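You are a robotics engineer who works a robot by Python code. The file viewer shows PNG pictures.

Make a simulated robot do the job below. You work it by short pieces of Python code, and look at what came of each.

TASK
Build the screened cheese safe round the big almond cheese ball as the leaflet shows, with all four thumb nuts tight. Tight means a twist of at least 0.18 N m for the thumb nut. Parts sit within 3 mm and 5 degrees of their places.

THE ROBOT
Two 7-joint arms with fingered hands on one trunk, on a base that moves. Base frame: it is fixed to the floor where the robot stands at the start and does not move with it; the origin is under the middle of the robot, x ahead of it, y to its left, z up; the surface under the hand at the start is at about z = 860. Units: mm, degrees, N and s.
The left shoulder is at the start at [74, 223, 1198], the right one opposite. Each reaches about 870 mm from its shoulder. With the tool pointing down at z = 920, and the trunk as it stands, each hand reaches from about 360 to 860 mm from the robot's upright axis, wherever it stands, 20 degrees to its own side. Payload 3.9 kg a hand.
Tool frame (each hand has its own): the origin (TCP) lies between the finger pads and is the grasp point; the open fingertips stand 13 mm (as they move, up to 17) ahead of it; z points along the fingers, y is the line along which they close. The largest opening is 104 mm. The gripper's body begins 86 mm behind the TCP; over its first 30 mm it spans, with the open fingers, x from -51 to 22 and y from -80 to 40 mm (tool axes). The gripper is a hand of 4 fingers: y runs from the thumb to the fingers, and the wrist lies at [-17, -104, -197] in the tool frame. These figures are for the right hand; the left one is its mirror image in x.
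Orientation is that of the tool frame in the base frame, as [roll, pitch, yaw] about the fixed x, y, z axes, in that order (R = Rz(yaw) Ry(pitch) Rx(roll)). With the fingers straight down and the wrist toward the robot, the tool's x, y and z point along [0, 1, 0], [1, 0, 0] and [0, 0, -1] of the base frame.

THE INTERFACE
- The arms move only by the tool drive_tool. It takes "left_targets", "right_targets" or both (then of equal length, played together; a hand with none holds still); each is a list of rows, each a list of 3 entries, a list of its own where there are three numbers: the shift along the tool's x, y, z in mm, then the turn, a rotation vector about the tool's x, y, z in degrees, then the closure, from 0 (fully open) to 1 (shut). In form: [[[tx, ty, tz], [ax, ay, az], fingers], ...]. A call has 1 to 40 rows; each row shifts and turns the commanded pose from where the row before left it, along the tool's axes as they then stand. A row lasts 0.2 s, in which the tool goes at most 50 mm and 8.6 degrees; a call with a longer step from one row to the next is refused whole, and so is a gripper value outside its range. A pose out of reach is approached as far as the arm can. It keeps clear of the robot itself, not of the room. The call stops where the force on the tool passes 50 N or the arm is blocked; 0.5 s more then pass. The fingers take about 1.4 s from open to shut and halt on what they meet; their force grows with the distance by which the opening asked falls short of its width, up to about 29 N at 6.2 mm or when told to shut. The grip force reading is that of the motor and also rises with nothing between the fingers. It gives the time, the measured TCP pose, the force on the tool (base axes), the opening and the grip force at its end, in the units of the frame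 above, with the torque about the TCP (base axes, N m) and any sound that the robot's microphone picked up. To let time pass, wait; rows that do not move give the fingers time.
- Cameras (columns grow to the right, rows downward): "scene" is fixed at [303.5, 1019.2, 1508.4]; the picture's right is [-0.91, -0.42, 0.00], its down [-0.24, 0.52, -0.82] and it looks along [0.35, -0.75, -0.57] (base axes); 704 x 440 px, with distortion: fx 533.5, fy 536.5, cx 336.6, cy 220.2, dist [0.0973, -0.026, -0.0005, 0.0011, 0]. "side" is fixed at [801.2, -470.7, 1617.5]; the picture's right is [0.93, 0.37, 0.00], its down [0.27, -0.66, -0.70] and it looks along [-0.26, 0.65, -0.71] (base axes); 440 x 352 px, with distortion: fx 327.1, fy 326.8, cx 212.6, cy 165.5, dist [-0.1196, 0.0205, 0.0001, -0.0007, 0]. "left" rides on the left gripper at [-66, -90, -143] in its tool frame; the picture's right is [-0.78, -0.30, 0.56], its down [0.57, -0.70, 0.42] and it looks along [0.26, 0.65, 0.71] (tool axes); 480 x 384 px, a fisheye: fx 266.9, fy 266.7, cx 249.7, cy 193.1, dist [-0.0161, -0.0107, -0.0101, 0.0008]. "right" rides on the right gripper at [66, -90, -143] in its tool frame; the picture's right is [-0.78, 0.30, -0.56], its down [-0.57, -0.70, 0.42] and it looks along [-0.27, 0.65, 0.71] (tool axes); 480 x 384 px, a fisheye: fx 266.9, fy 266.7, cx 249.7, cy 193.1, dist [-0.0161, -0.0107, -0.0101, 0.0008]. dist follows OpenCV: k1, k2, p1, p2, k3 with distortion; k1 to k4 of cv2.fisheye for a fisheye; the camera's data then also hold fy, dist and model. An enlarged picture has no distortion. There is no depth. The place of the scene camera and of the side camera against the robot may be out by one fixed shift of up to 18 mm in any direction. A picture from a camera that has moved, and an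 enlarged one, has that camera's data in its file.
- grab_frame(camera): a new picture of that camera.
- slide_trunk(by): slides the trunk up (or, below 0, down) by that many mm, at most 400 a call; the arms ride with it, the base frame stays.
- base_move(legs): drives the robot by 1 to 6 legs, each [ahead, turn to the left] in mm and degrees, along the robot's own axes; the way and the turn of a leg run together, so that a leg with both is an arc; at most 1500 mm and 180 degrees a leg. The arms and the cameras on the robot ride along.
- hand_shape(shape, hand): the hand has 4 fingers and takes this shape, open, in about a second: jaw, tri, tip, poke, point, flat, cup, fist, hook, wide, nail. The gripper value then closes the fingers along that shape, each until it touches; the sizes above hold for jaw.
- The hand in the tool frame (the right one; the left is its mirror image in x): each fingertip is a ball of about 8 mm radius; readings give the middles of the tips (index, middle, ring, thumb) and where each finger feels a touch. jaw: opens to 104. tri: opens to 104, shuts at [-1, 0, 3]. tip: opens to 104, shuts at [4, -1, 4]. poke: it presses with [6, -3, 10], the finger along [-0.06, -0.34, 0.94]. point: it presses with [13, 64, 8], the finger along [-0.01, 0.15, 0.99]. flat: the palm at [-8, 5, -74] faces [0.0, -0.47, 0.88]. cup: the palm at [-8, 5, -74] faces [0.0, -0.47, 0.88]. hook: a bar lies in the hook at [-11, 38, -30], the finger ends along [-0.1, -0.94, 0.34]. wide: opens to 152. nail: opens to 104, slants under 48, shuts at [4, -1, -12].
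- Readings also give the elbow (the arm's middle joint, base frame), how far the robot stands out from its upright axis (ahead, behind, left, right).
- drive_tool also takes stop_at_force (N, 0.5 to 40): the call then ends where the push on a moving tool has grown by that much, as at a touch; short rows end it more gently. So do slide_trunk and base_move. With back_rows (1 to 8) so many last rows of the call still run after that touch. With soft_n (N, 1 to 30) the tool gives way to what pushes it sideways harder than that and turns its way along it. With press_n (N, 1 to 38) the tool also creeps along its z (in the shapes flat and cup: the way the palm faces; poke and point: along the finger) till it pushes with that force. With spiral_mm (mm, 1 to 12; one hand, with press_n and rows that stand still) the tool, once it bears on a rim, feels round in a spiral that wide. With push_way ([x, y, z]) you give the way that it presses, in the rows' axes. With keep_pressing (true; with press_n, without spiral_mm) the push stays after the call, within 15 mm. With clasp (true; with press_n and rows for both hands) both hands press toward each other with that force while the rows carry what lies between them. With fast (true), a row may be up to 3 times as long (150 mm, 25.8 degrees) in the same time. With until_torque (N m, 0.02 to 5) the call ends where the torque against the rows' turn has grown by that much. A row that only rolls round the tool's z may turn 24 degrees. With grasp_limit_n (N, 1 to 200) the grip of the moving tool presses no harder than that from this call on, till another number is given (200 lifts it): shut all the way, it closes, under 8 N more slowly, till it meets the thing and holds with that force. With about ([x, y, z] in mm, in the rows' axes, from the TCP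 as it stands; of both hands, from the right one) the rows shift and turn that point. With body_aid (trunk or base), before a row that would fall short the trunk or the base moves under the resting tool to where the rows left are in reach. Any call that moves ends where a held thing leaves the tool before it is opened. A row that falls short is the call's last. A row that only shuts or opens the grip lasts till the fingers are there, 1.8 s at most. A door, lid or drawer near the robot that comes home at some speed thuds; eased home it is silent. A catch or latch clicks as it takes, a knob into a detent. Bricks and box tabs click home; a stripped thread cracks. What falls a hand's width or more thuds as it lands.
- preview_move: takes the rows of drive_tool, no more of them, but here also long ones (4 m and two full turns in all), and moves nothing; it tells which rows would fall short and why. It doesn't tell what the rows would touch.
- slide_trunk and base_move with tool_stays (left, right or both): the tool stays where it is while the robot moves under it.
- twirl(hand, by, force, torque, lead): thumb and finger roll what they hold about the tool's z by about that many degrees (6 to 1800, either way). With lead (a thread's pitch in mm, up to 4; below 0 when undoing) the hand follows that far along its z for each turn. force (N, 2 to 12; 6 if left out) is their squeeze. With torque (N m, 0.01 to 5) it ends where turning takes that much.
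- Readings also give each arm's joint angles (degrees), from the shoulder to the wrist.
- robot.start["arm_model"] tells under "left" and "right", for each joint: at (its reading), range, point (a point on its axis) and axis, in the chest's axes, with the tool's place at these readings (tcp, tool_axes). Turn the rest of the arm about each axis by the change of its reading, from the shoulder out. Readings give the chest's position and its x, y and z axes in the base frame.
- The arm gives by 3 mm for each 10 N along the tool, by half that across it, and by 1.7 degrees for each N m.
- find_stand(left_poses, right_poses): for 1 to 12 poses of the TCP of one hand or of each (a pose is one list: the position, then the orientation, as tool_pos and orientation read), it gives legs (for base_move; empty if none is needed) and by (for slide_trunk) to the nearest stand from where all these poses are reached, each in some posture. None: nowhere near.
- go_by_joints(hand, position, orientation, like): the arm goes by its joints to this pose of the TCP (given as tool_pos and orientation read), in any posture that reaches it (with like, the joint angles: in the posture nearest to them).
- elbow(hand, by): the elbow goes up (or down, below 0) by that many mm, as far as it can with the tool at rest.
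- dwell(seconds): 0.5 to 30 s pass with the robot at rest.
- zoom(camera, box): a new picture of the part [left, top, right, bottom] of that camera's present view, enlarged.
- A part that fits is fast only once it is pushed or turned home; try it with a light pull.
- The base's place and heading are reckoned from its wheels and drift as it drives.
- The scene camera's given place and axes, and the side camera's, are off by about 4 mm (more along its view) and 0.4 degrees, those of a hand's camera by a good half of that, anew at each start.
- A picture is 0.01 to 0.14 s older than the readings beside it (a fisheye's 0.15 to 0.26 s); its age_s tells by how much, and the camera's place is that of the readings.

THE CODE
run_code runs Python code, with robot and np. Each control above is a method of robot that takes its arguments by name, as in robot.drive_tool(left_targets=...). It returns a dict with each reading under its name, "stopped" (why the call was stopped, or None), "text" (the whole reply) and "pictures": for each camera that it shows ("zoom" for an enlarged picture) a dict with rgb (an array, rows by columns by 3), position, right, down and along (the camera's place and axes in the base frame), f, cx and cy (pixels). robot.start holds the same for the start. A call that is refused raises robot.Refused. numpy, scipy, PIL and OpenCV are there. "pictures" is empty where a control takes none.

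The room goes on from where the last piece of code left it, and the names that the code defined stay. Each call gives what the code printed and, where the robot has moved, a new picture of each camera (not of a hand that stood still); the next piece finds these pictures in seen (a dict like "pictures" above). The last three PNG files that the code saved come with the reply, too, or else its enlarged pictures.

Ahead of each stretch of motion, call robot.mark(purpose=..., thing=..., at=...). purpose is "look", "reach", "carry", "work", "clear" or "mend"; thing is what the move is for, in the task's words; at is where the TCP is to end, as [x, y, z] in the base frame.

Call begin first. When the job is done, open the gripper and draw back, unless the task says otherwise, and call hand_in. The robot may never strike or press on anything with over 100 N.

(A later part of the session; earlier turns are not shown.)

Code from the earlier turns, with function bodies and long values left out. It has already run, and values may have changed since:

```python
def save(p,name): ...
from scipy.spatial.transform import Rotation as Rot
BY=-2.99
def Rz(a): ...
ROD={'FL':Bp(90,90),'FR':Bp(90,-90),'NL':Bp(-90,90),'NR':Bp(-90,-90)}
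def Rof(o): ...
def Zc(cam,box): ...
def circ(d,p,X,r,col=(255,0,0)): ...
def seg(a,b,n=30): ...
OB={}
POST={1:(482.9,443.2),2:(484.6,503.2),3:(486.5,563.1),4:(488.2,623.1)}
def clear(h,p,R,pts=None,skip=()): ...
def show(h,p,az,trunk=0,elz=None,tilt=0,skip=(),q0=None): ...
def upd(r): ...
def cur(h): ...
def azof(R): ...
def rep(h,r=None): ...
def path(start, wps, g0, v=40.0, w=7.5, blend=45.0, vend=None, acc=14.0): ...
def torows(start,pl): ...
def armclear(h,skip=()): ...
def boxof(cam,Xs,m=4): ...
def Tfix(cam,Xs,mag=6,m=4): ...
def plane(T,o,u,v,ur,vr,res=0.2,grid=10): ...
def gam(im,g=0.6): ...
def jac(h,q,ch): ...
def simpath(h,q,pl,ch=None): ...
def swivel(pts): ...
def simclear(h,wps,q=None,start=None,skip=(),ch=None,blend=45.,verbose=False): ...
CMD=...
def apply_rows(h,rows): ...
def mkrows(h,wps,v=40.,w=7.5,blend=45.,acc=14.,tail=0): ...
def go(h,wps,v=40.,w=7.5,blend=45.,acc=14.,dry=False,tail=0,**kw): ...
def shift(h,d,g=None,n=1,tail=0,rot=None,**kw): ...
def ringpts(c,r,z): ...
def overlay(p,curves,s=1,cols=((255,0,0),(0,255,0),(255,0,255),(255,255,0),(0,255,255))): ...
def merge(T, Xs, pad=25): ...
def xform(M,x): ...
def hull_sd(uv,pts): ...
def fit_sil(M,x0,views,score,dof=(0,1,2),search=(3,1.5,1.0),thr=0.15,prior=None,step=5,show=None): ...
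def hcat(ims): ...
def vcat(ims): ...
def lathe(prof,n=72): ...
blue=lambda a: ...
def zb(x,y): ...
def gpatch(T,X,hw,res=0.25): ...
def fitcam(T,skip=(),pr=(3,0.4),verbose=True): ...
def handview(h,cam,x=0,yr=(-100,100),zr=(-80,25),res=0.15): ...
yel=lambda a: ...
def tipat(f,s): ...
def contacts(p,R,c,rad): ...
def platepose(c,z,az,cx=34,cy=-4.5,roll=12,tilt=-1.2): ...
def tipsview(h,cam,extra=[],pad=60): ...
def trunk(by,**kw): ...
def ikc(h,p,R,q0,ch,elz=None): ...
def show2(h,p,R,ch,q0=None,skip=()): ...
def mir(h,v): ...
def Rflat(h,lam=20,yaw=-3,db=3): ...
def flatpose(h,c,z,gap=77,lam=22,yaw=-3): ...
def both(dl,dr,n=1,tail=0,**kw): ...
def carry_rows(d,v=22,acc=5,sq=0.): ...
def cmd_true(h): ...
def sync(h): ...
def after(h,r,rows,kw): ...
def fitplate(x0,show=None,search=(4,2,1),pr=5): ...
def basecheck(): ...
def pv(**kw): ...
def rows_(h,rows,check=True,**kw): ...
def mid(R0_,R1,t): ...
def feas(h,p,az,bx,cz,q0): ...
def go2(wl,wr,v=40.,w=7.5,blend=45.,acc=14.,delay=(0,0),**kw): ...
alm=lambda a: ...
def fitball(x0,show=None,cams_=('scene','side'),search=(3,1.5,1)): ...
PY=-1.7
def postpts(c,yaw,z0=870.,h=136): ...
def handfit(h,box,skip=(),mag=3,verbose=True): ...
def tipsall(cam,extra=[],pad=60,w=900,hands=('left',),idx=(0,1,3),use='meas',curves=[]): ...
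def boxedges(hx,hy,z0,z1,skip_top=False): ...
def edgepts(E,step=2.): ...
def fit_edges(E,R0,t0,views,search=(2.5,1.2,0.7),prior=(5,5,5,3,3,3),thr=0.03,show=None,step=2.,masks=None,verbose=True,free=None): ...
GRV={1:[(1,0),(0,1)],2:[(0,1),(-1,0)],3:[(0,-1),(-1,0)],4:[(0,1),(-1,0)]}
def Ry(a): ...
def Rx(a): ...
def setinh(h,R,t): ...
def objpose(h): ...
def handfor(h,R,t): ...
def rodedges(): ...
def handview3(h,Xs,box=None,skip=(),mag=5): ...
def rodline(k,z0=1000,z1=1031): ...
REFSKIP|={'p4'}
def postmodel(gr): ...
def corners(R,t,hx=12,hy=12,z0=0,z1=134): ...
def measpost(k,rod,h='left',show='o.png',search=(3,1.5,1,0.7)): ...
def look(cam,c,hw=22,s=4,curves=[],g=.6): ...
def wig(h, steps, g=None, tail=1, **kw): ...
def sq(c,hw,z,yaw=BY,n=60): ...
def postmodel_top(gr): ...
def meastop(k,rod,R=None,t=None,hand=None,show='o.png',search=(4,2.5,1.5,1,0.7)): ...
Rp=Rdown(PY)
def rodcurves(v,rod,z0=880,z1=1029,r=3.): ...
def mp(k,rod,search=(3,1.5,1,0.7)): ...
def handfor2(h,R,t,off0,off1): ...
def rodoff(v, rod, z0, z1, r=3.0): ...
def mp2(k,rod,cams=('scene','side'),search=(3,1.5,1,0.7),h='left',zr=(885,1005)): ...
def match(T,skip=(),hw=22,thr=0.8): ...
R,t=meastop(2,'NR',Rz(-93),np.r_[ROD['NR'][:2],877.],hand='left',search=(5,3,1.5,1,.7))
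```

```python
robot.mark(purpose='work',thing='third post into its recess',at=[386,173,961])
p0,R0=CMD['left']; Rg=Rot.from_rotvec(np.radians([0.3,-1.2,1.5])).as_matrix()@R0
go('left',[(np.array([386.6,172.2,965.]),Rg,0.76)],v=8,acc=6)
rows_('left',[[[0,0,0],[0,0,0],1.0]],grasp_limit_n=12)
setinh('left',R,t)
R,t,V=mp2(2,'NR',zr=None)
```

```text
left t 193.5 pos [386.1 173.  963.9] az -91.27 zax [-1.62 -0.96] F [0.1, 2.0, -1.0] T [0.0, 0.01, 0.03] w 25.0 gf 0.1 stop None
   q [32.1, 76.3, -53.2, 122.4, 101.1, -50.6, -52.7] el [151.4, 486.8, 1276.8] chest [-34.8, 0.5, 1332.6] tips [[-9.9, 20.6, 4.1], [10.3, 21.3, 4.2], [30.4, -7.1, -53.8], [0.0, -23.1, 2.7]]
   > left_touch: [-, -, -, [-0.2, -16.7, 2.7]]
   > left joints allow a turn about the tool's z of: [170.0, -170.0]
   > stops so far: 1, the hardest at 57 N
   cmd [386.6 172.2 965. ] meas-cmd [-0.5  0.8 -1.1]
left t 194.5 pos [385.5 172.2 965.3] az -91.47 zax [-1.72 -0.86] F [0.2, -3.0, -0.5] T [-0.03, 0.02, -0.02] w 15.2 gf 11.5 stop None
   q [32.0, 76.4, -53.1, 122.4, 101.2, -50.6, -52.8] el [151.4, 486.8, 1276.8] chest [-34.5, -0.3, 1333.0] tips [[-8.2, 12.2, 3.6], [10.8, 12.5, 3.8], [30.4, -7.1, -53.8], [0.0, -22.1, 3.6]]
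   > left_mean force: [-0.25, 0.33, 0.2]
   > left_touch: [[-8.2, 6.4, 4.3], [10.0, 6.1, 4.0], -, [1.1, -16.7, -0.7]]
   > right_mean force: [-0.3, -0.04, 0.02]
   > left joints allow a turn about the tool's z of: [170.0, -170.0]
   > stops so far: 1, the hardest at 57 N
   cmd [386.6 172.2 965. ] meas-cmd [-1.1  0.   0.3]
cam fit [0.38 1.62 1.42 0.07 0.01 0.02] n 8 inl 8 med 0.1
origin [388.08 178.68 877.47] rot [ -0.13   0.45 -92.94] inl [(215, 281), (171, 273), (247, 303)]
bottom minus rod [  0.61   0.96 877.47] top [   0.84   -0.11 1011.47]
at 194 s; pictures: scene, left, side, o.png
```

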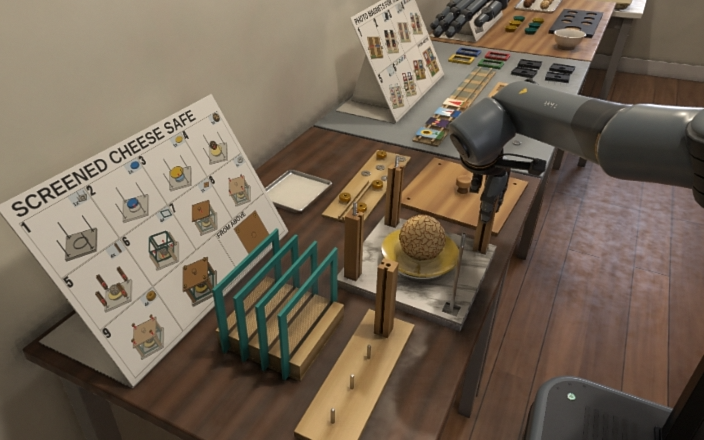

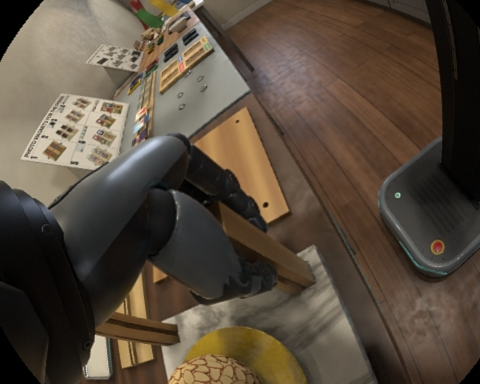

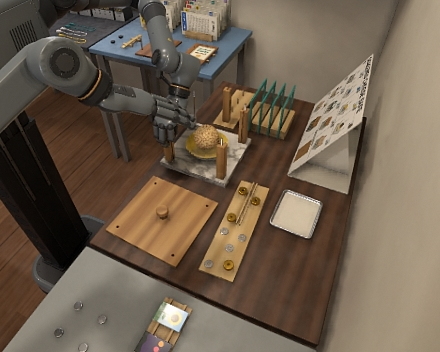

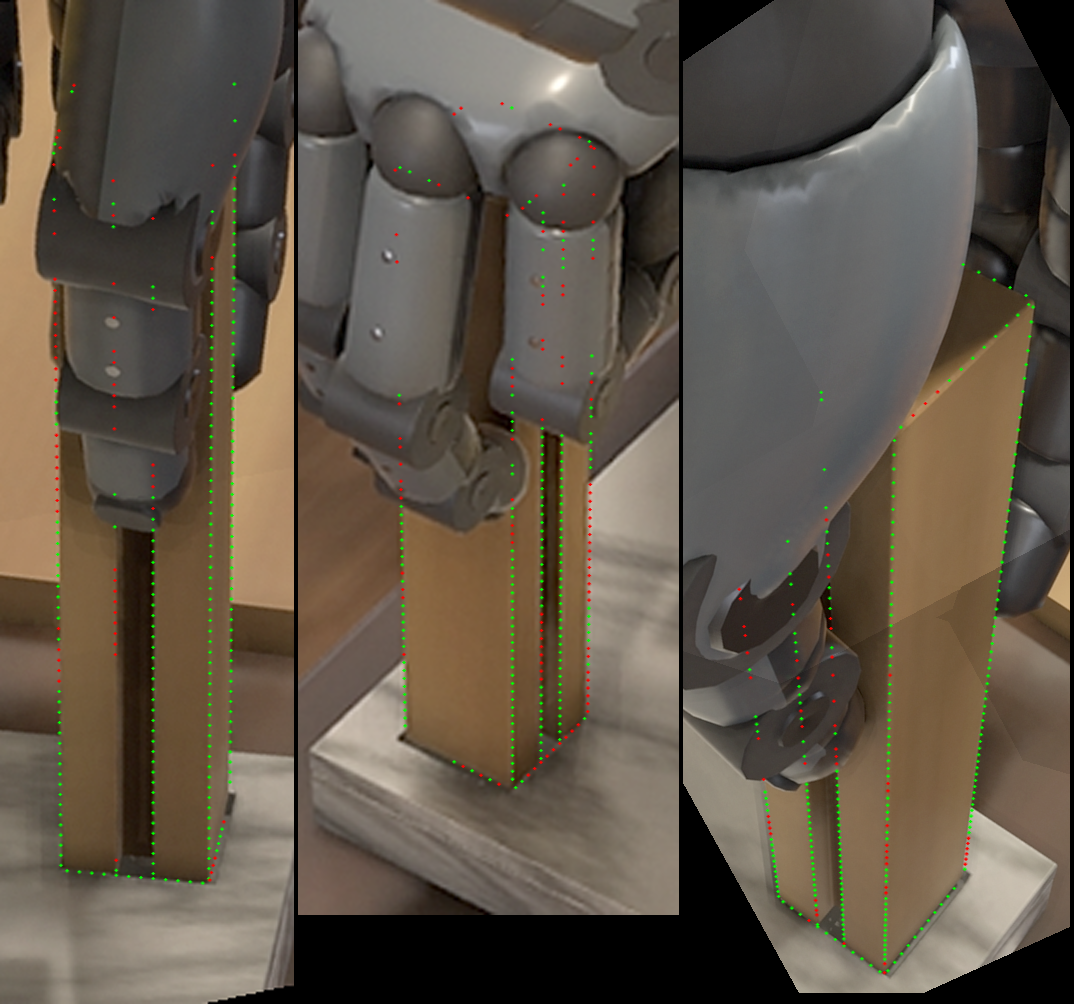

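```python
wig('left',[([-0.15,-0.15,-0.4],[-0.4,0.5,0.7])]*3+[([0,0,0],[0,0,-2.1]),([0,0,0],[0,0,-2.1]),([0,0,0],[0,0,2]),([0,0,0],[0,0,2]),([0.1,0.1,0],[0.3,-0.4,-1.1]),([0.1,0.1,0],[0.3,-0.4,-1.1])],tail=3,press_n=2.5)
R,t=meastop(2,'NR',Rz(-93),np.r_[ROD['NR'][:2],876.],hand='left',search=(5,3,1.5,1,.7))
```

```text
resync; cmd was [386.35 171.95 963.8 ]
left t 197.0 pos [385.2 172.2 965.2] az -91.03 zax [-2.53 -1.45] F [0.6, -2.8, 2.3] T [0.01, 0.04, -0.02] w 11.6 gf 11.3 stop None
   q [31.7, 76.0, -52.6, 121.7, 102.3, -51.1, -53.2] el [150.4, 484.0, 1275.4] chest [-34.8, -0.4, 1333.0] tips [[-7.1, 10.8, 4.0], [11.7, 10.7, 3.8], [30.6, -4.1, -64.0], [-0.6, -18.8, 2.6]]
   > left_mean force: [0.34, -2.01, 2.79]
   > left_touch: [[-8.0, 5.5, 5.7], [10.8, 6.6, 4.3], -, [-0.2, -15.3, 0.4]]
   > right_mean force: [0.2, -0.09, -0.28]
   > left joints allow a turn about the tool's z of: [160.0, -140.0]
   > stops so far: 1, the hardest at 57 N
   cmd [385.07 172.8  962.96] meas-cmd [ 0.13 -0.6   2.24]
cam fit [-0.15  2.29  0.8   0.03  0.06  0.01] n 8 inl 8 med 0.08
origin [388.08 178.39 877.41] rot [  0.31   0.06 -92.37] inl [(195, 268), (202, 246), (222, 276)]
bottom minus rod [  0.61   0.68 877.41] top [  -0.13    0.56 1011.41]
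at 197 s; pictures: scene, left, side, o.png
```

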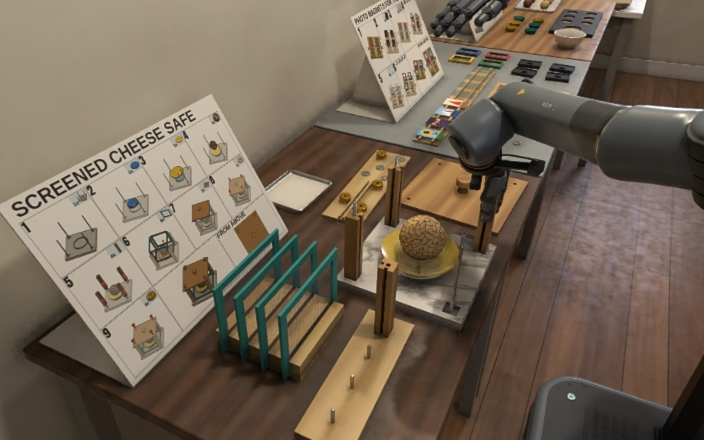

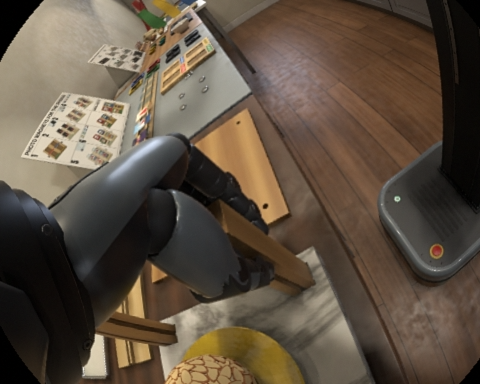

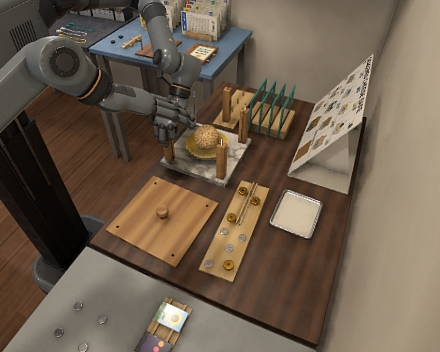

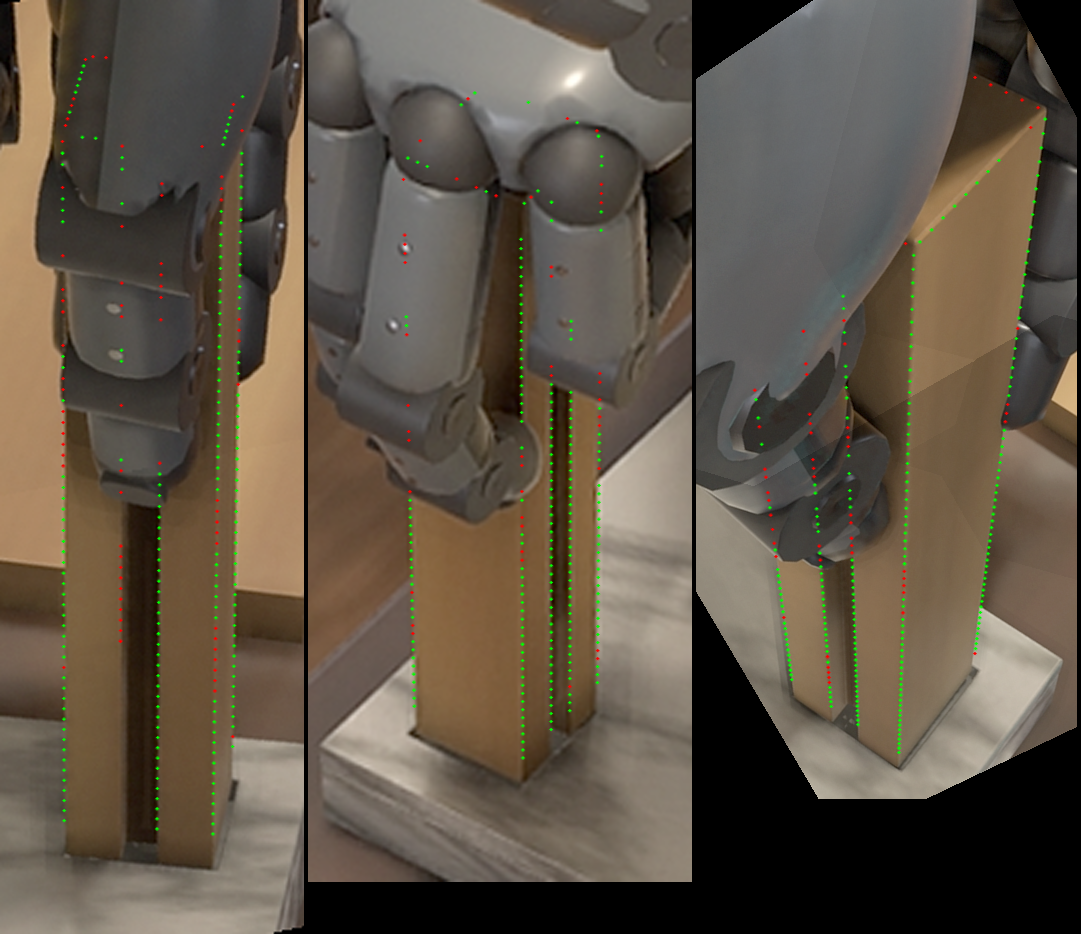

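```python
wig('left',[([-0.3,-1.0,0],[-0.3,0.2,0.5])]*3+[([0,0,0],[0,0,-2.1]),([0,0,0],[0,0,-2.1]),([0,0,0],[0,0,2]),([0,0,0],[0,0,2]),([0.2,0.3,0],[0.2,-0.2,-1.0]),([0.2,0.3,0],[0.2,-0.2,-1.0])],tail=3,press_n=2.5)
R,t=meastop(2,'NR',Rz(-93),np.r_[ROD['NR'][:2],876.],hand='left',search=(5,3,1.5,1,.7))
```

```text
resync; cmd was [384.57 170.4  962.96]
left t 199.6 pos [384.8 171.  965. ] az -91.93 zax [-2.26 -1.62] F [-0.5, 0.5, 3.3] T [0.02, 0.08, 0.0] w 11.1 gf 11.7 stop None
   q [31.7, 75.5, -52.3, 121.4, 102.7, -51.8, -54.2] el [154.8, 484.2, 1273.2] chest [-34.9, 0.1, 1333.0] tips [[-8.2, 9.7, 5.1], [11.4, 11.0, 3.0], [30.6, -4.1, -64.0], [0.3, -20.4, 2.5]]
   > left_mean force: [0.01, 0.24, 2.92]
   > left_touch: [[-8.7, 4.9, 4.6], [11.2, 6.9, 3.3], -, [0.7, -16.0, 1.4]]
   > right_mean force: [0.19, 0.29, 0.39]
   > left joints allow a turn about the tool's z of: [160.0, -140.0]
   > stops so far: 1, the hardest at 57 N
   cmd [385.13 170.2  963.81] meas-cmd [-0.33  0.8   1.19]
cam fit [ 0.38  3.1   1.49 -0.    0.11  0.  ] n 8 inl 8 med 0.13
origin [388.1  177.41 877.41] rot [  0.53  -0.04 -92.99] inl [(203, 269), (195, 244), (235, 275)]
bottom minus rod [  0.62  -0.31 877.41] top [  -0.61   -0.14 1011.41]
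at 200 s; pictures: scene, side, o.png
```

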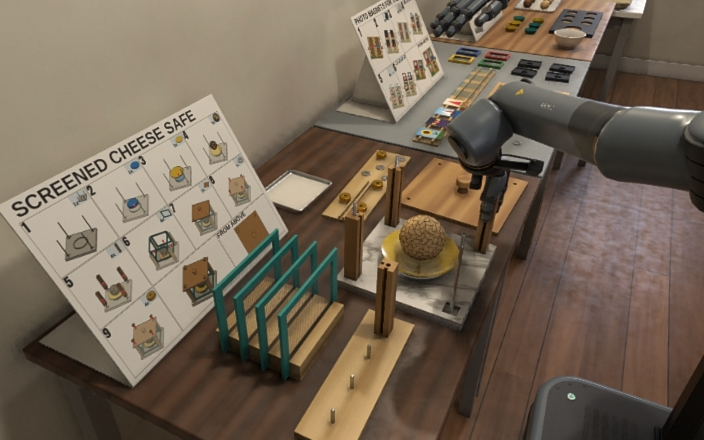

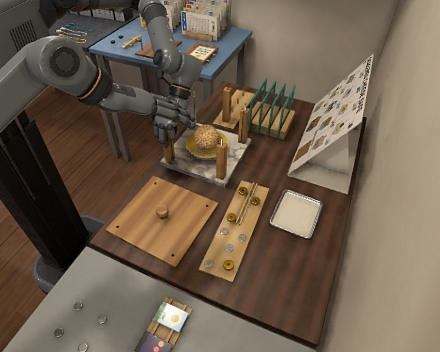

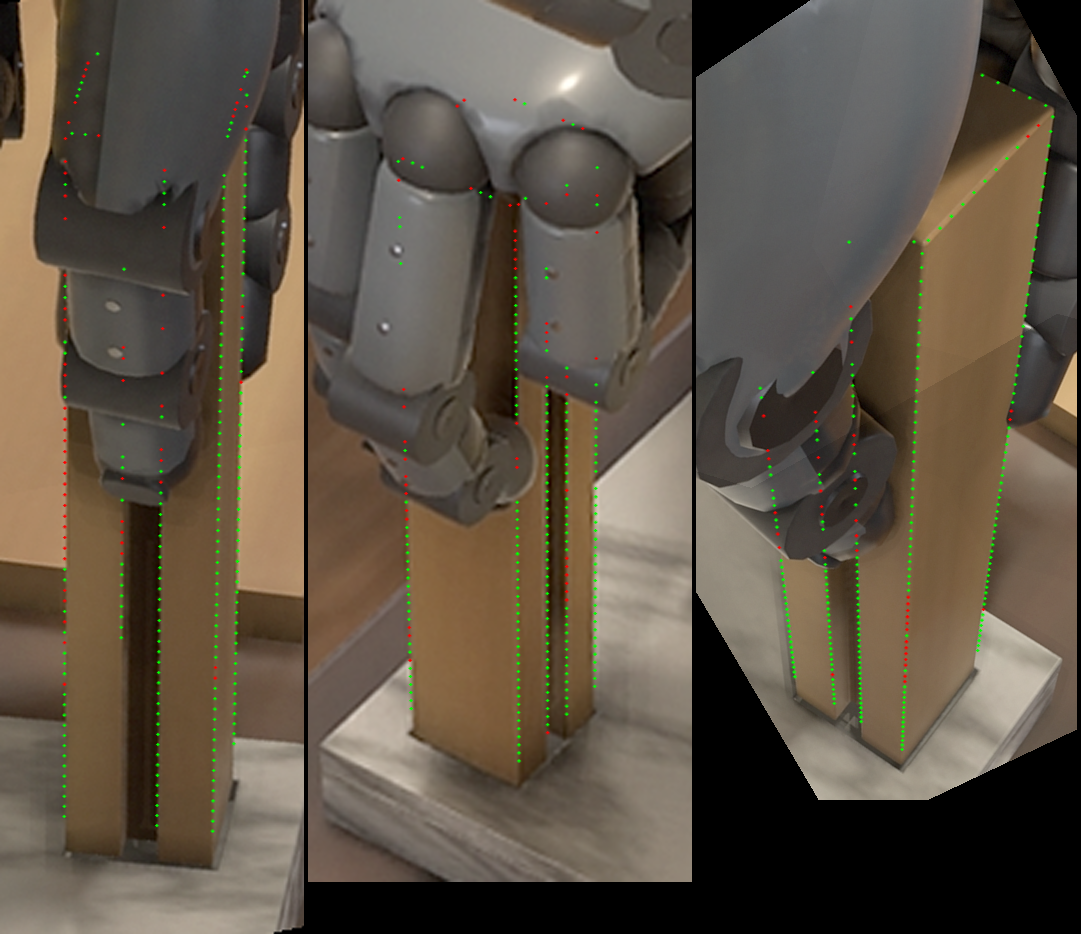

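```python
wig('left',[([-0.35,0.1,0],[0.2,1.0,0.5])]*3+[([0,0,0],[0,0,-1.8]),([0,0,0],[0,0,-1.8]),([0,0,0],[0,0,1.8]),([0,0,0],[0,0,1.8]),([0.3,0,0],[0,-0.4,-0.8]),([0.3,0,0],[0,-0.4,-0.8])],tail=3,press_n=2.5)
R,t=meastop(2,'NR',Rz(-93),np.r_[ROD['NR'][:2],876.],hand='left',search=(5,3,1.5,1,.7))
```

```text
resync; cmd was [384.68 170.5  963.81]
left t 202.2 pos [384.7 171.9 960.1] az -91.81 zax [-4.83 -0.94] F [0.8, -0.2, 3.0] T [0.01, 0.03, -0.02] w 10.6 gf 11.9 stop None
   q [32.6, 73.8, -52.9, 119.4, 103.0, -54.3, -53.2] el [159.8, 482.7, 1268.9] chest [-34.5, 0.1, 1333.0] tips [[-8.2, 9.7, 5.1], [11.4, 11.0, 3.0], [30.6, -4.1, -64.0], [0.3, -20.4, 2.5]]
   > left_mean force: [2.62, 0.56, 2.87]
   > left_touch: [[-8.1, 5.3, 5.6], [11.2, 5.3, 3.4], -, [-0.2, -16.6, 2.2]]
   > right_mean force: [0.13, 0.04, 0.04]
   > left joints allow a turn about the tool's z of: [160.0, -140.0]
   > stops so far: 1, the hardest at 57 N
   cmd [383.64 170.61 958.41] meas-cmd [1.06 1.29 1.69]
cam fit [ 0.21  2.16  0.64 -0.03  0.1   0.  ] n 7 inl 7 med 0.07
origin [387.26 178.2  871.11] rot [  0.08   0.36 -93.24] inl [(206, 257), (185, 250), (218, 272)]
bottom minus rod [ -0.22   0.48 871.11] top [  -0.46   -0.35 1005.11]
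at 202 s; pictures: scene, left, side, o.png
```

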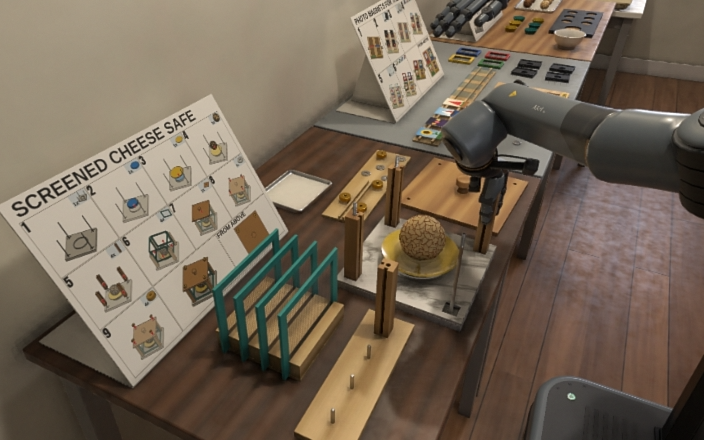

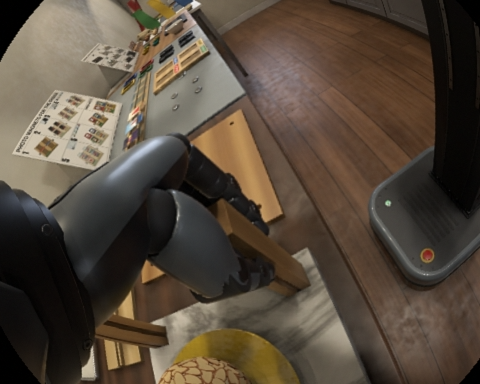

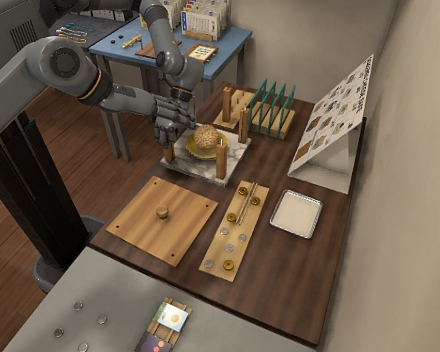

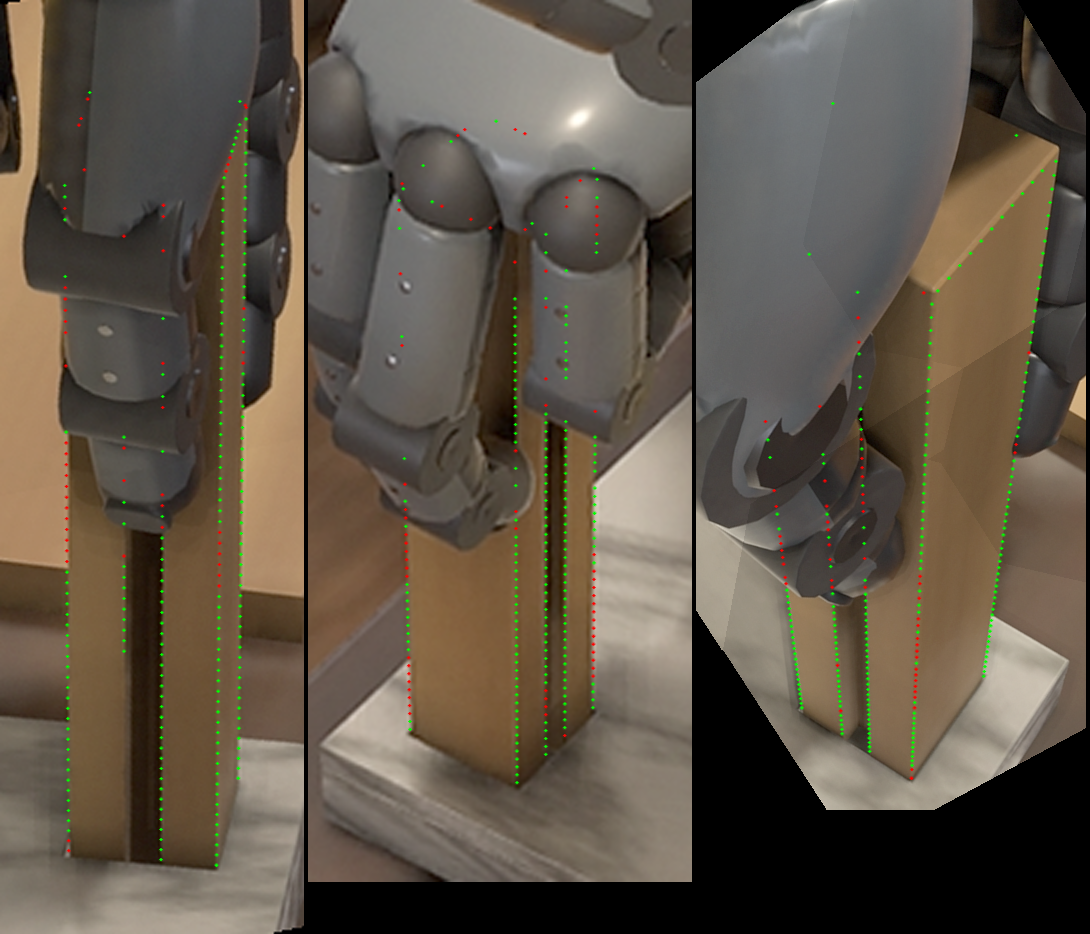

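```python
OB['post2']=(seg([ROD['NR'][0],ROD['NR'][1],878],[ROD['NR'][0],ROD['NR'][1],998],30),17)
robot.mark(purpose='clear',thing='post (near right)',at=[385,174,1065])
p0,R0=CMD['left']
rows_('left',torows(CMD['left'],[(p0+[1.5,0.8,0.3],R0,0.8),(p0+[1.5,2,0.5],R0,0.62)])+[[[0,0,0],[0,0,0],0.62]])
p0,R0=CMD['left']
pk=np.array([POST[1][0]-1.0,POST[1][1]-2.6,977.])
wps=[(p0+[0,0,112],R0,0.62),(np.r_[pk[:2],1068],Rp,0.62),(pk,Rp,0.62)]
simclear('left',wps,skip=('post2','rodNR','post1'),blend=35)
robot.mark(purpose='reach',thing='last post on the rack',at=[float(x) for x in pk])
go('left',wps,blend=35,tail=1)
R,t=meastop(2,'NR',Rz(-93),np.r_[ROD['NR'][:2],874.],search=(4,2.5,1.5,1,.7),show='o2.png')
ex=[[POST[1][0],POST[1][1],1006],[POST[1][0],POST[1][1],965]]
save(hcat([tipsall('scene',ex,w=700),tipsall('side',ex,w=700)]),'o.png')
```

```text
left t 203.3 pos [386.2 173.3 960. ] az -92.01 zax [-4.93 -0.82] F [0.4, 0.1, -0.1] T [0.03, 0.0, 0.01] w 34.2 gf 0.1 stop None
   q [32.5, 73.8, -52.8, 119.1, 103.4, -54.5, -53.7] el [159.8, 482.7, 1268.9] chest [-34.6, -0.3, 1333.0] tips [[-8.6, 25.7, 3.6], [10.6, 23.9, 4.0], [29.6, -4.9, -60.2], [0.0, -31.8, 2.5]]
   > left joints allow a turn about the tool's z of: [160.0, -140.0]
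   > stops so far: 1, the hardest at 57 N
   cmd [385.14 172.61 958.91] meas-cmd [1.06 0.69 1.09]
 clear [(61, 'scr1', 'knuck', [482.0, 441.0, 977.0]), (66, 'rodNL', 'cam', [482.0, 441.0, 977.0]), (89, 'scr2', 'knuck', [482.0, 441.0, 977.0])] 
  end q [ 15.  96. -51. 111.  46. -23.  53.] el [  78.  510. 1350.] margins [ 81.  36.  95.  16.  48.  55. 119.]
left t 207.9 pos [481.9 440.  978.8] az -1.80 zax [-0.01 -0.2 ] F [-0.9, 0.4, 0.8] T [-0.02, 0.03, -0.02] w 39.8 gf 0.0 stop None
   q [15.2, 97.8, -50.8, 112.3, 47.4, -22.8, 52.3] el [79.2, 509.7, 1349.4] chest [-35.9, 0.8, 1325.7] tips [[-8.2, 27.1, 3.3], [10.4, 27.0, 3.2], [30.0, -6.4, -53.8], [0.1, -29.1, 2.9]]
   > left joints allow a turn about the tool's z of: [0.0, -140.0]
   > stops so far: 1, the hardest at 57 N
   cmd [481.9 440.6 977. ] meas-cmd [ 0.  -0.6  1.8]
origin [387.48 177.55 873.74] rot [  0.16  -0.13 -92.82] inl [(121, 141), (265, 358)]
bottom minus rod [ -0.    -0.17 873.74] top [  -0.35    0.14 1007.74]
at 208 s; pictures: scene, left, side, o2.png, o.png
```

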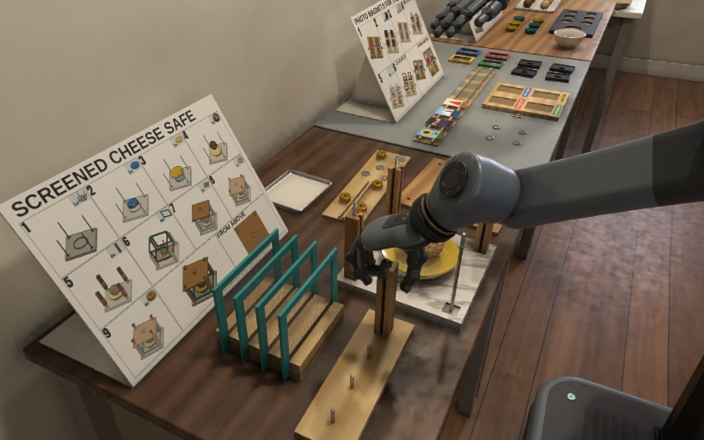

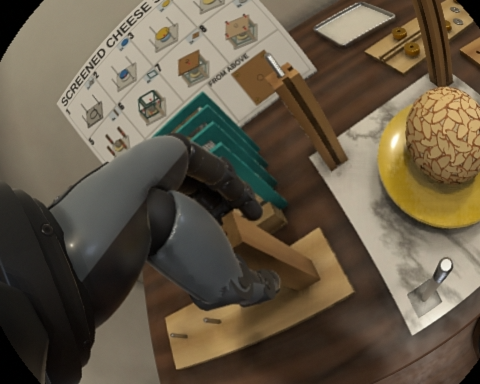

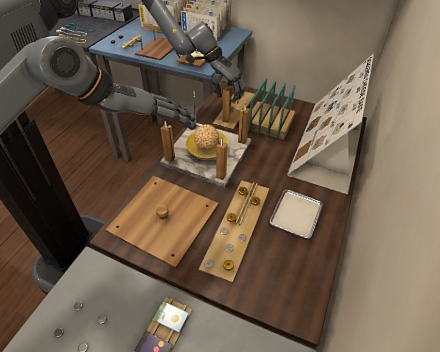

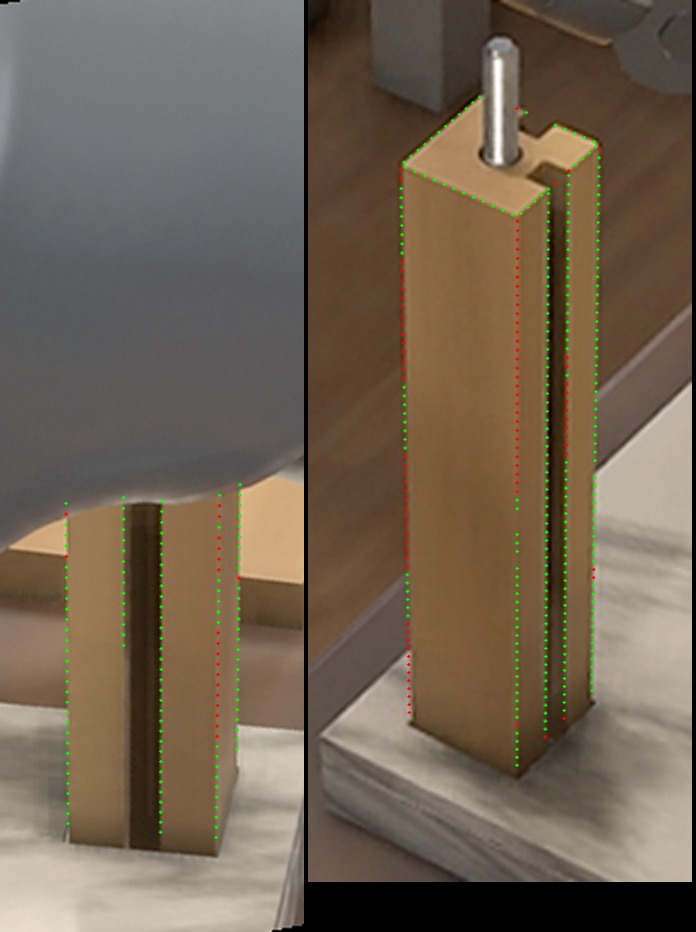

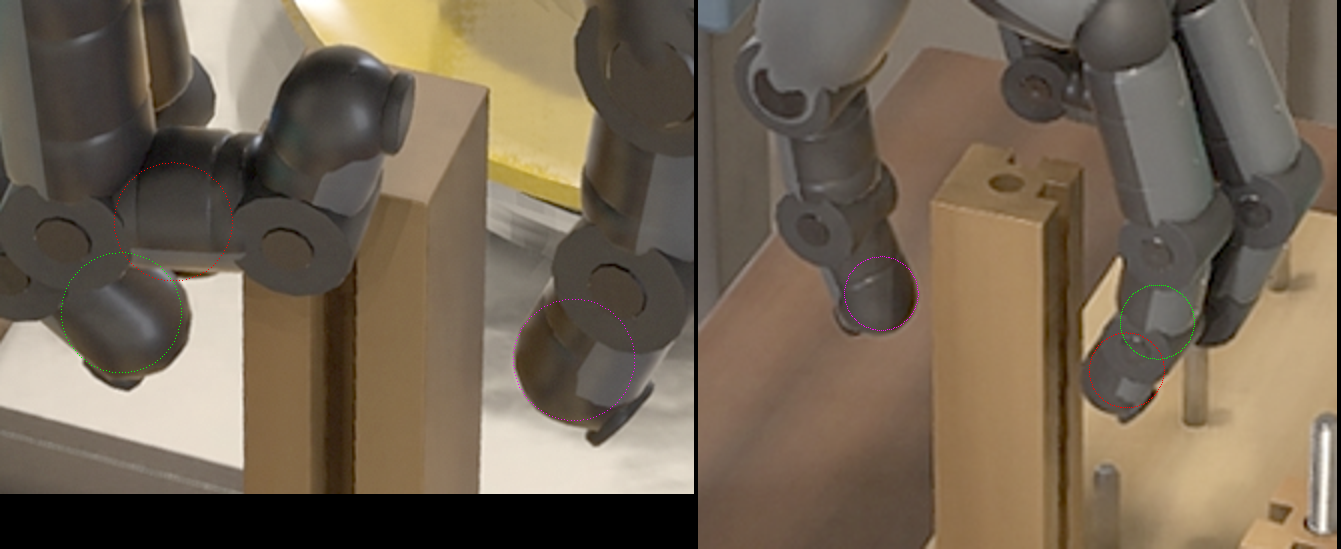

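```python
rows_('left',[[[0,0,0],[0,0,0],1.0]],grasp_limit_n=12)
REFSKIP.add('p1')
setinh('left',Rz(PY),np.r_[POST[1],872.])
ROD['r1']=np.r_[POST[1],0.]
R,t,R2,t2=mp(1,'r1')
p0,R0=CMD['left']
ph,Rh=handfor2('left',Rz(BY-90),np.r_[ROD['NL'][:2],1038.],[2.5,1.5,0],[2.5,1.5,0])
print(ph,azof(Rh),Rh[:,2]*57.3)
wps=[(p0+[0,0,40],R0,1.),(p0+[0,0,182],R0,1.),(ph+[0,0,16],Rh,1.),(ph,Rh,1.)]
simclear('left',wps,skip=('post1',),blend=25)
go('left',wps,blend=25,dry=True)
```

```text
left t 209.2 pos [482.4 440.  978.3] az -1.80 zax [-0.01 -0.2 ] F [0.1, -0.3, -0.3] T [0.01, -0.04, -0.01] w 19.8 gf 12.0 stop None
   q [15.2, 97.7, -50.8, 112.3, 47.4, -22.8, 52.3] el [79.2, 509.7, 1349.4] chest [-35.4, 0.9, 1325.7] tips [[-8.2, 14.8, 4.0], [10.8, 16.2, 2.5], [29.7, -6.7, -56.3], [0.3, -21.6, 3.0]]
   > left_mean force: [0.15, -0.05, 0.22]
   > left_touch: [[-8.1, 9.1, 3.5], [10.3, 9.8, 4.3], -, [-0.1, -14.0, 2.3]]
   > right_mean force: [-0.01, -0.03, 0.05]
   > left joints allow a turn about the tool's z of: [0.0, -140.0]
   > stops so far: 1, the hardest at 57 N
   cmd [481.9 440.6 977. ] meas-cmd [ 0.5 -0.6  1.3]
cam fit [ 0.5  -0.56  2.51 -0.31 -0.03 -0.06] n 13 inl 12 med 0.24
origin [483.13 443.   871.59] rot [-0.37 -1.   -4.37] inl [(287, 359), (299, 369), (186, 215)]
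bottom minus rod [  0.23  -0.2  871.59]
  top [  -2.04    0.84 1005.56]
origin [482.97 443.45 871.97] rot [ 0.26 -0.73 -4.15] inl [(301, 368), (300, 368)]
  fixed only [  0.07   0.25 871.97] [  -1.67   -0.23 1005.96]
[ 392.72  352.88 1143.37] -90.31407875660649 [  0.42   0.98 -57.29]
 clear [(68, 'scr1', 'knuck', [482.0, 440.0, 988.0]), (77, 'rodNL', 'cam', [482.0, 440.0, 988.0]), (95, 'scr2', 'knuck', [482.0, 440.0, 988.0])] 
  end q [ 46. 110. -49. 114. 142. -70. -79.] el [  70.  497. 1424.] margins [82. 26. 96. 21. 21. 44. 93.]
20 rows; every row is in reach
at 209 s; pictures: scene, left, side, o.png
```

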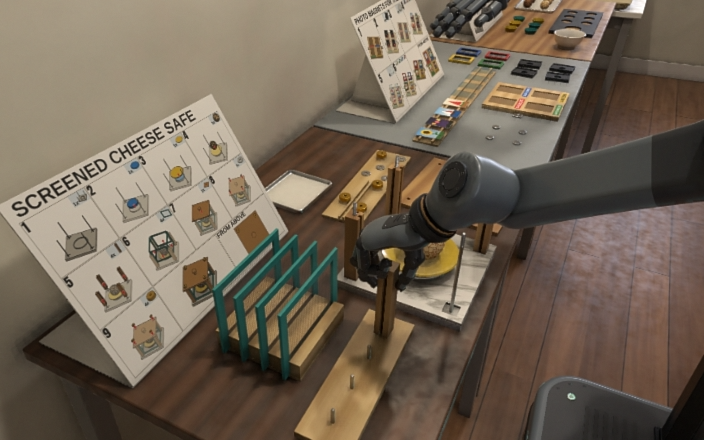

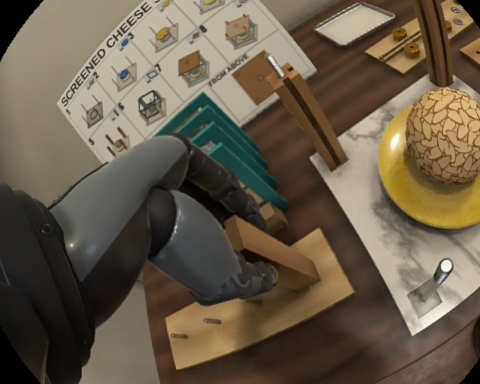

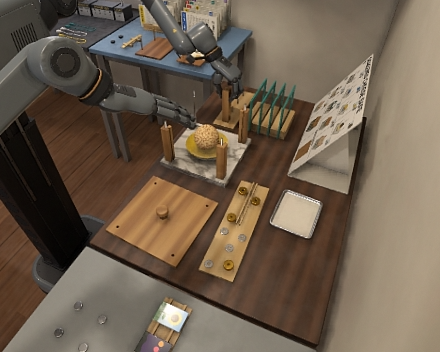

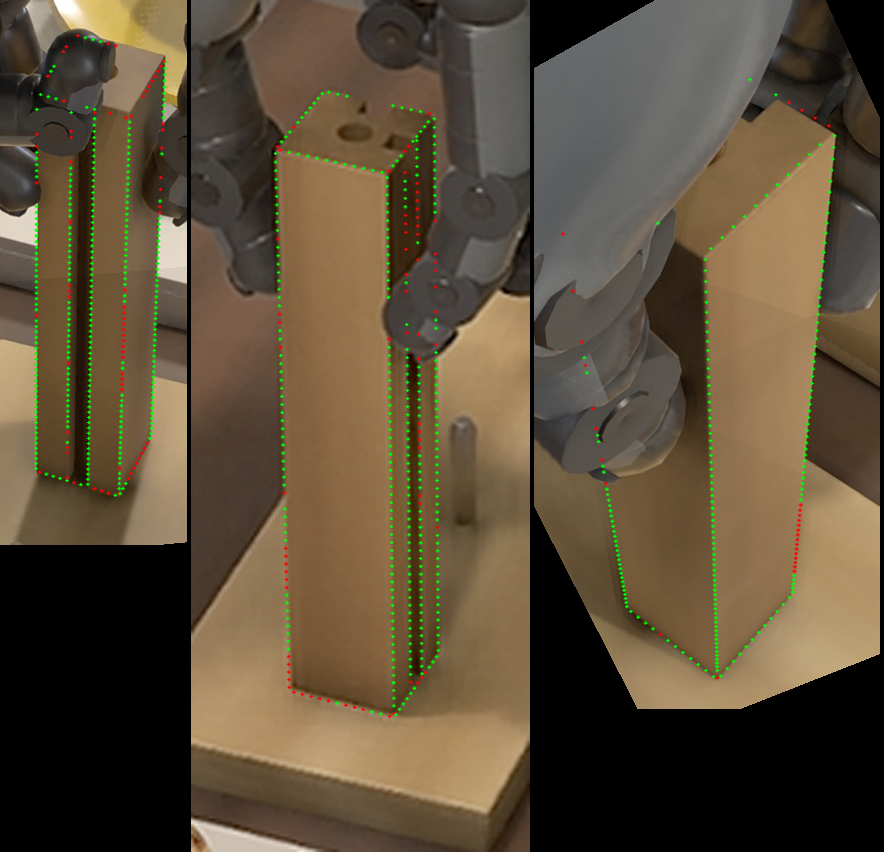

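```python
robot.mark(purpose='carry',thing='last post to the near-left rod',at=[float(x) for x in ph-[0,0,164]])
go('left',wps,blend=25,tail=3)
setinh('left',Rz(BY-90),np.r_[ROD['NL'][:2],1038.])
R,t,V=mp2(1,'NL',search=(6,4,2.5,1.5,1,0.7))
R2,t2=fit_edges(postmodel(GRV[1]),R,t,V[:2],search=(1.5,1,.7)); print('  fixed only',t2-ROD['NL'],t2+R2[:,2]*134-ROD['NL'])
```

```text
left t 214.0 pos [ 393.5  353.5 1143.4] az -90.29 zax [0.41 1.1 ] F [-0.4, 0.2, 0.4] T [0.02, -0.01, -0.01] w 18.4 gf 12.0 stop None
   q [45.3, 109.8, -48.1, 113.9, 142.5, -70.2, -79.4] el [71.7, 496.8, 1424.9] chest [-34.2, 0.7, 1325.7] tips [[-8.2, 13.7, 3.8], [10.6, 16.0, 4.2], [30.3, -4.7, -63.5], [0.0, -20.0, 3.1]]
   > left_mean force: [0.06, 0.22, -0.45]
   > left_touch: [[-7.0, 8.9, 4.4], [10.5, 9.8, 3.4], -, [-0.2, -14.3, 3.1]]
   > right_mean force: [0.37, 0.29, -0.11]
   > left joints allow a turn about the tool's z of: [130.0, -70.0]
   > stops so far: 1, the hardest at 57 N
   cmd [ 392.72  352.88 1143.37] meas-cmd [0.78 0.62 0.03]
cam fit [-0.57  2.76  0.08 -0.04  0.1  -0.06] n 12 inl 8 med 0.25
rod in hand view [-0.77 -0.63  0.  ] [-0.19  0.21] 0.9
origin [ 400.85  358.38 1036.99] rot [  2.03   1.11 -92.63] inl [(220, 251), (383, 457), (186, 220)]
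bottom minus rod [   3.99    0.91 1036.99] top [  -0.87   -1.47 1170.88]
origin [ 400.95  358.01 1037.36] rot [  2.07   1.01 -92.41] inl [(213, 250), (396, 459)]
  fixed only [   4.08    0.53 1037.36] [  -0.87   -1.62 1171.25]
at 214 s; pictures: scene, left, side, o.png
```

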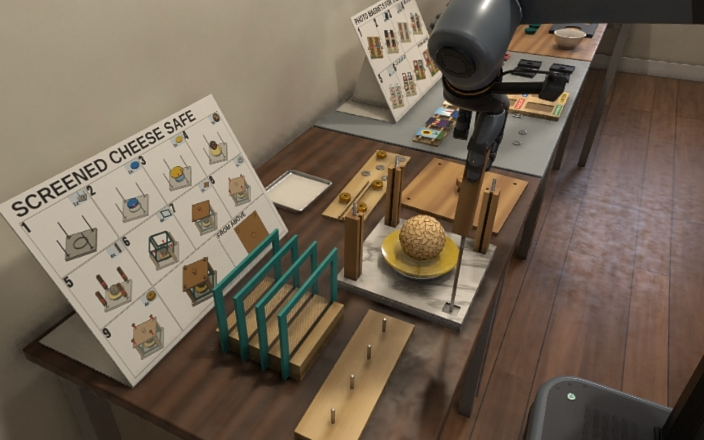

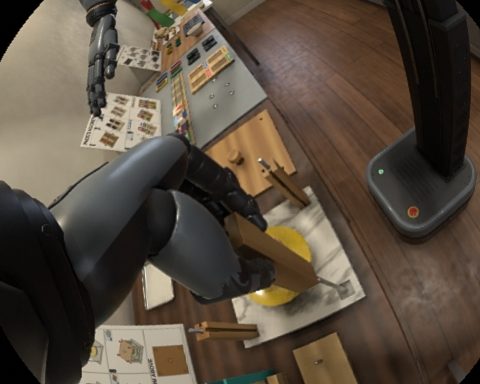

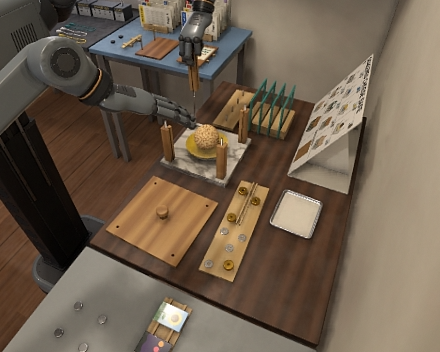

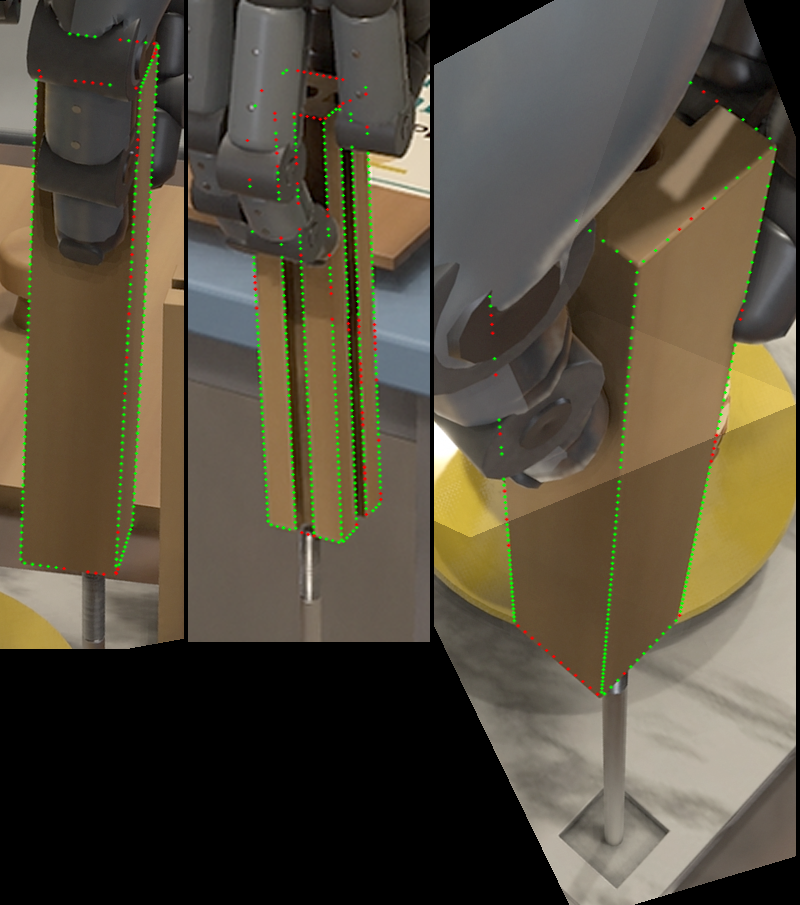

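```python
ph,Rh=handfor('left',Rz(BY-90),np.r_[ROD['NL'][:2]+[0.1,0.1],1033.2])
go('left',[(ph,Rh,1.)],v=10,w=2,acc=6,tail=3)
R,t,V=mp2(1,'NL')
R2,t2=fit_edges(postmodel(GRV[1]),R,t,V[:2],search=(1.5,1,.7)); print('  fixed only',t2-ROD['NL'],t2+R2[:,2]*134-ROD['NL'])
```

```text
left t 215.3 pos [ 393.6  353.7 1139.2] az -90.80 zax [-1.6   0.02] F [0.2, 0.1, -0.2] T [0.01, 0.0, 0.01] w 18.4 gf 11.7 stop None
   q [45.3, 107.9, -48.3, 111.9, 142.7, -72.6, -79.2] el [75.7, 495.7, 1418.9] chest [-34.2, 0.7, 1325.7] tips [[-8.2, 13.7, 3.8], [10.6, 16.0, 4.2], [30.3, -4.7, -63.5], [0.0, -20.0, 3.1]]
   > left_mean force: [0.17, -0.03, -0.54]
   > left_touch: [[-8.3, 9.8, 4.1], [11.2, 11.0, 3.9], -, [0.0, -14.7, 3.6]]
   > right_mean force: [-0.19, 0.33, -0.01]
   > left joints allow a turn about the tool's z of: [130.0, -70.0]
   > stops so far: 1, the hardest at 57 N
   cmd [ 392.67  353.99 1139.88] meas-cmd [ 0.93 -0.29 -0.68]
cam fit [-0.36  2.6   2.26 -0.04  0.05 -0.07] n 12 inl 8 med 0.2
rod in hand view [-0.81 -0.59  0.  ] [0.04 0.32] 0.7833333333333333
origin [ 396.55  357.56 1033.58] rot [  0.05   0.43 -92.93] inl [(210, 249), (392, 460), (156, 210)]
bottom minus rod [  -0.32    0.09 1033.58] top [  -0.48   -0.9  1167.58]
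origin [ 396.61  357.7  1033.71] rot [  0.07   0.49 -93.03] inl [(226, 251), (392, 463)]
  fixed only [  -0.26    0.23 1033.71] [  -0.48   -0.9  1167.7 ]
at 215 s; pictures: scene, left, side, o.png
```

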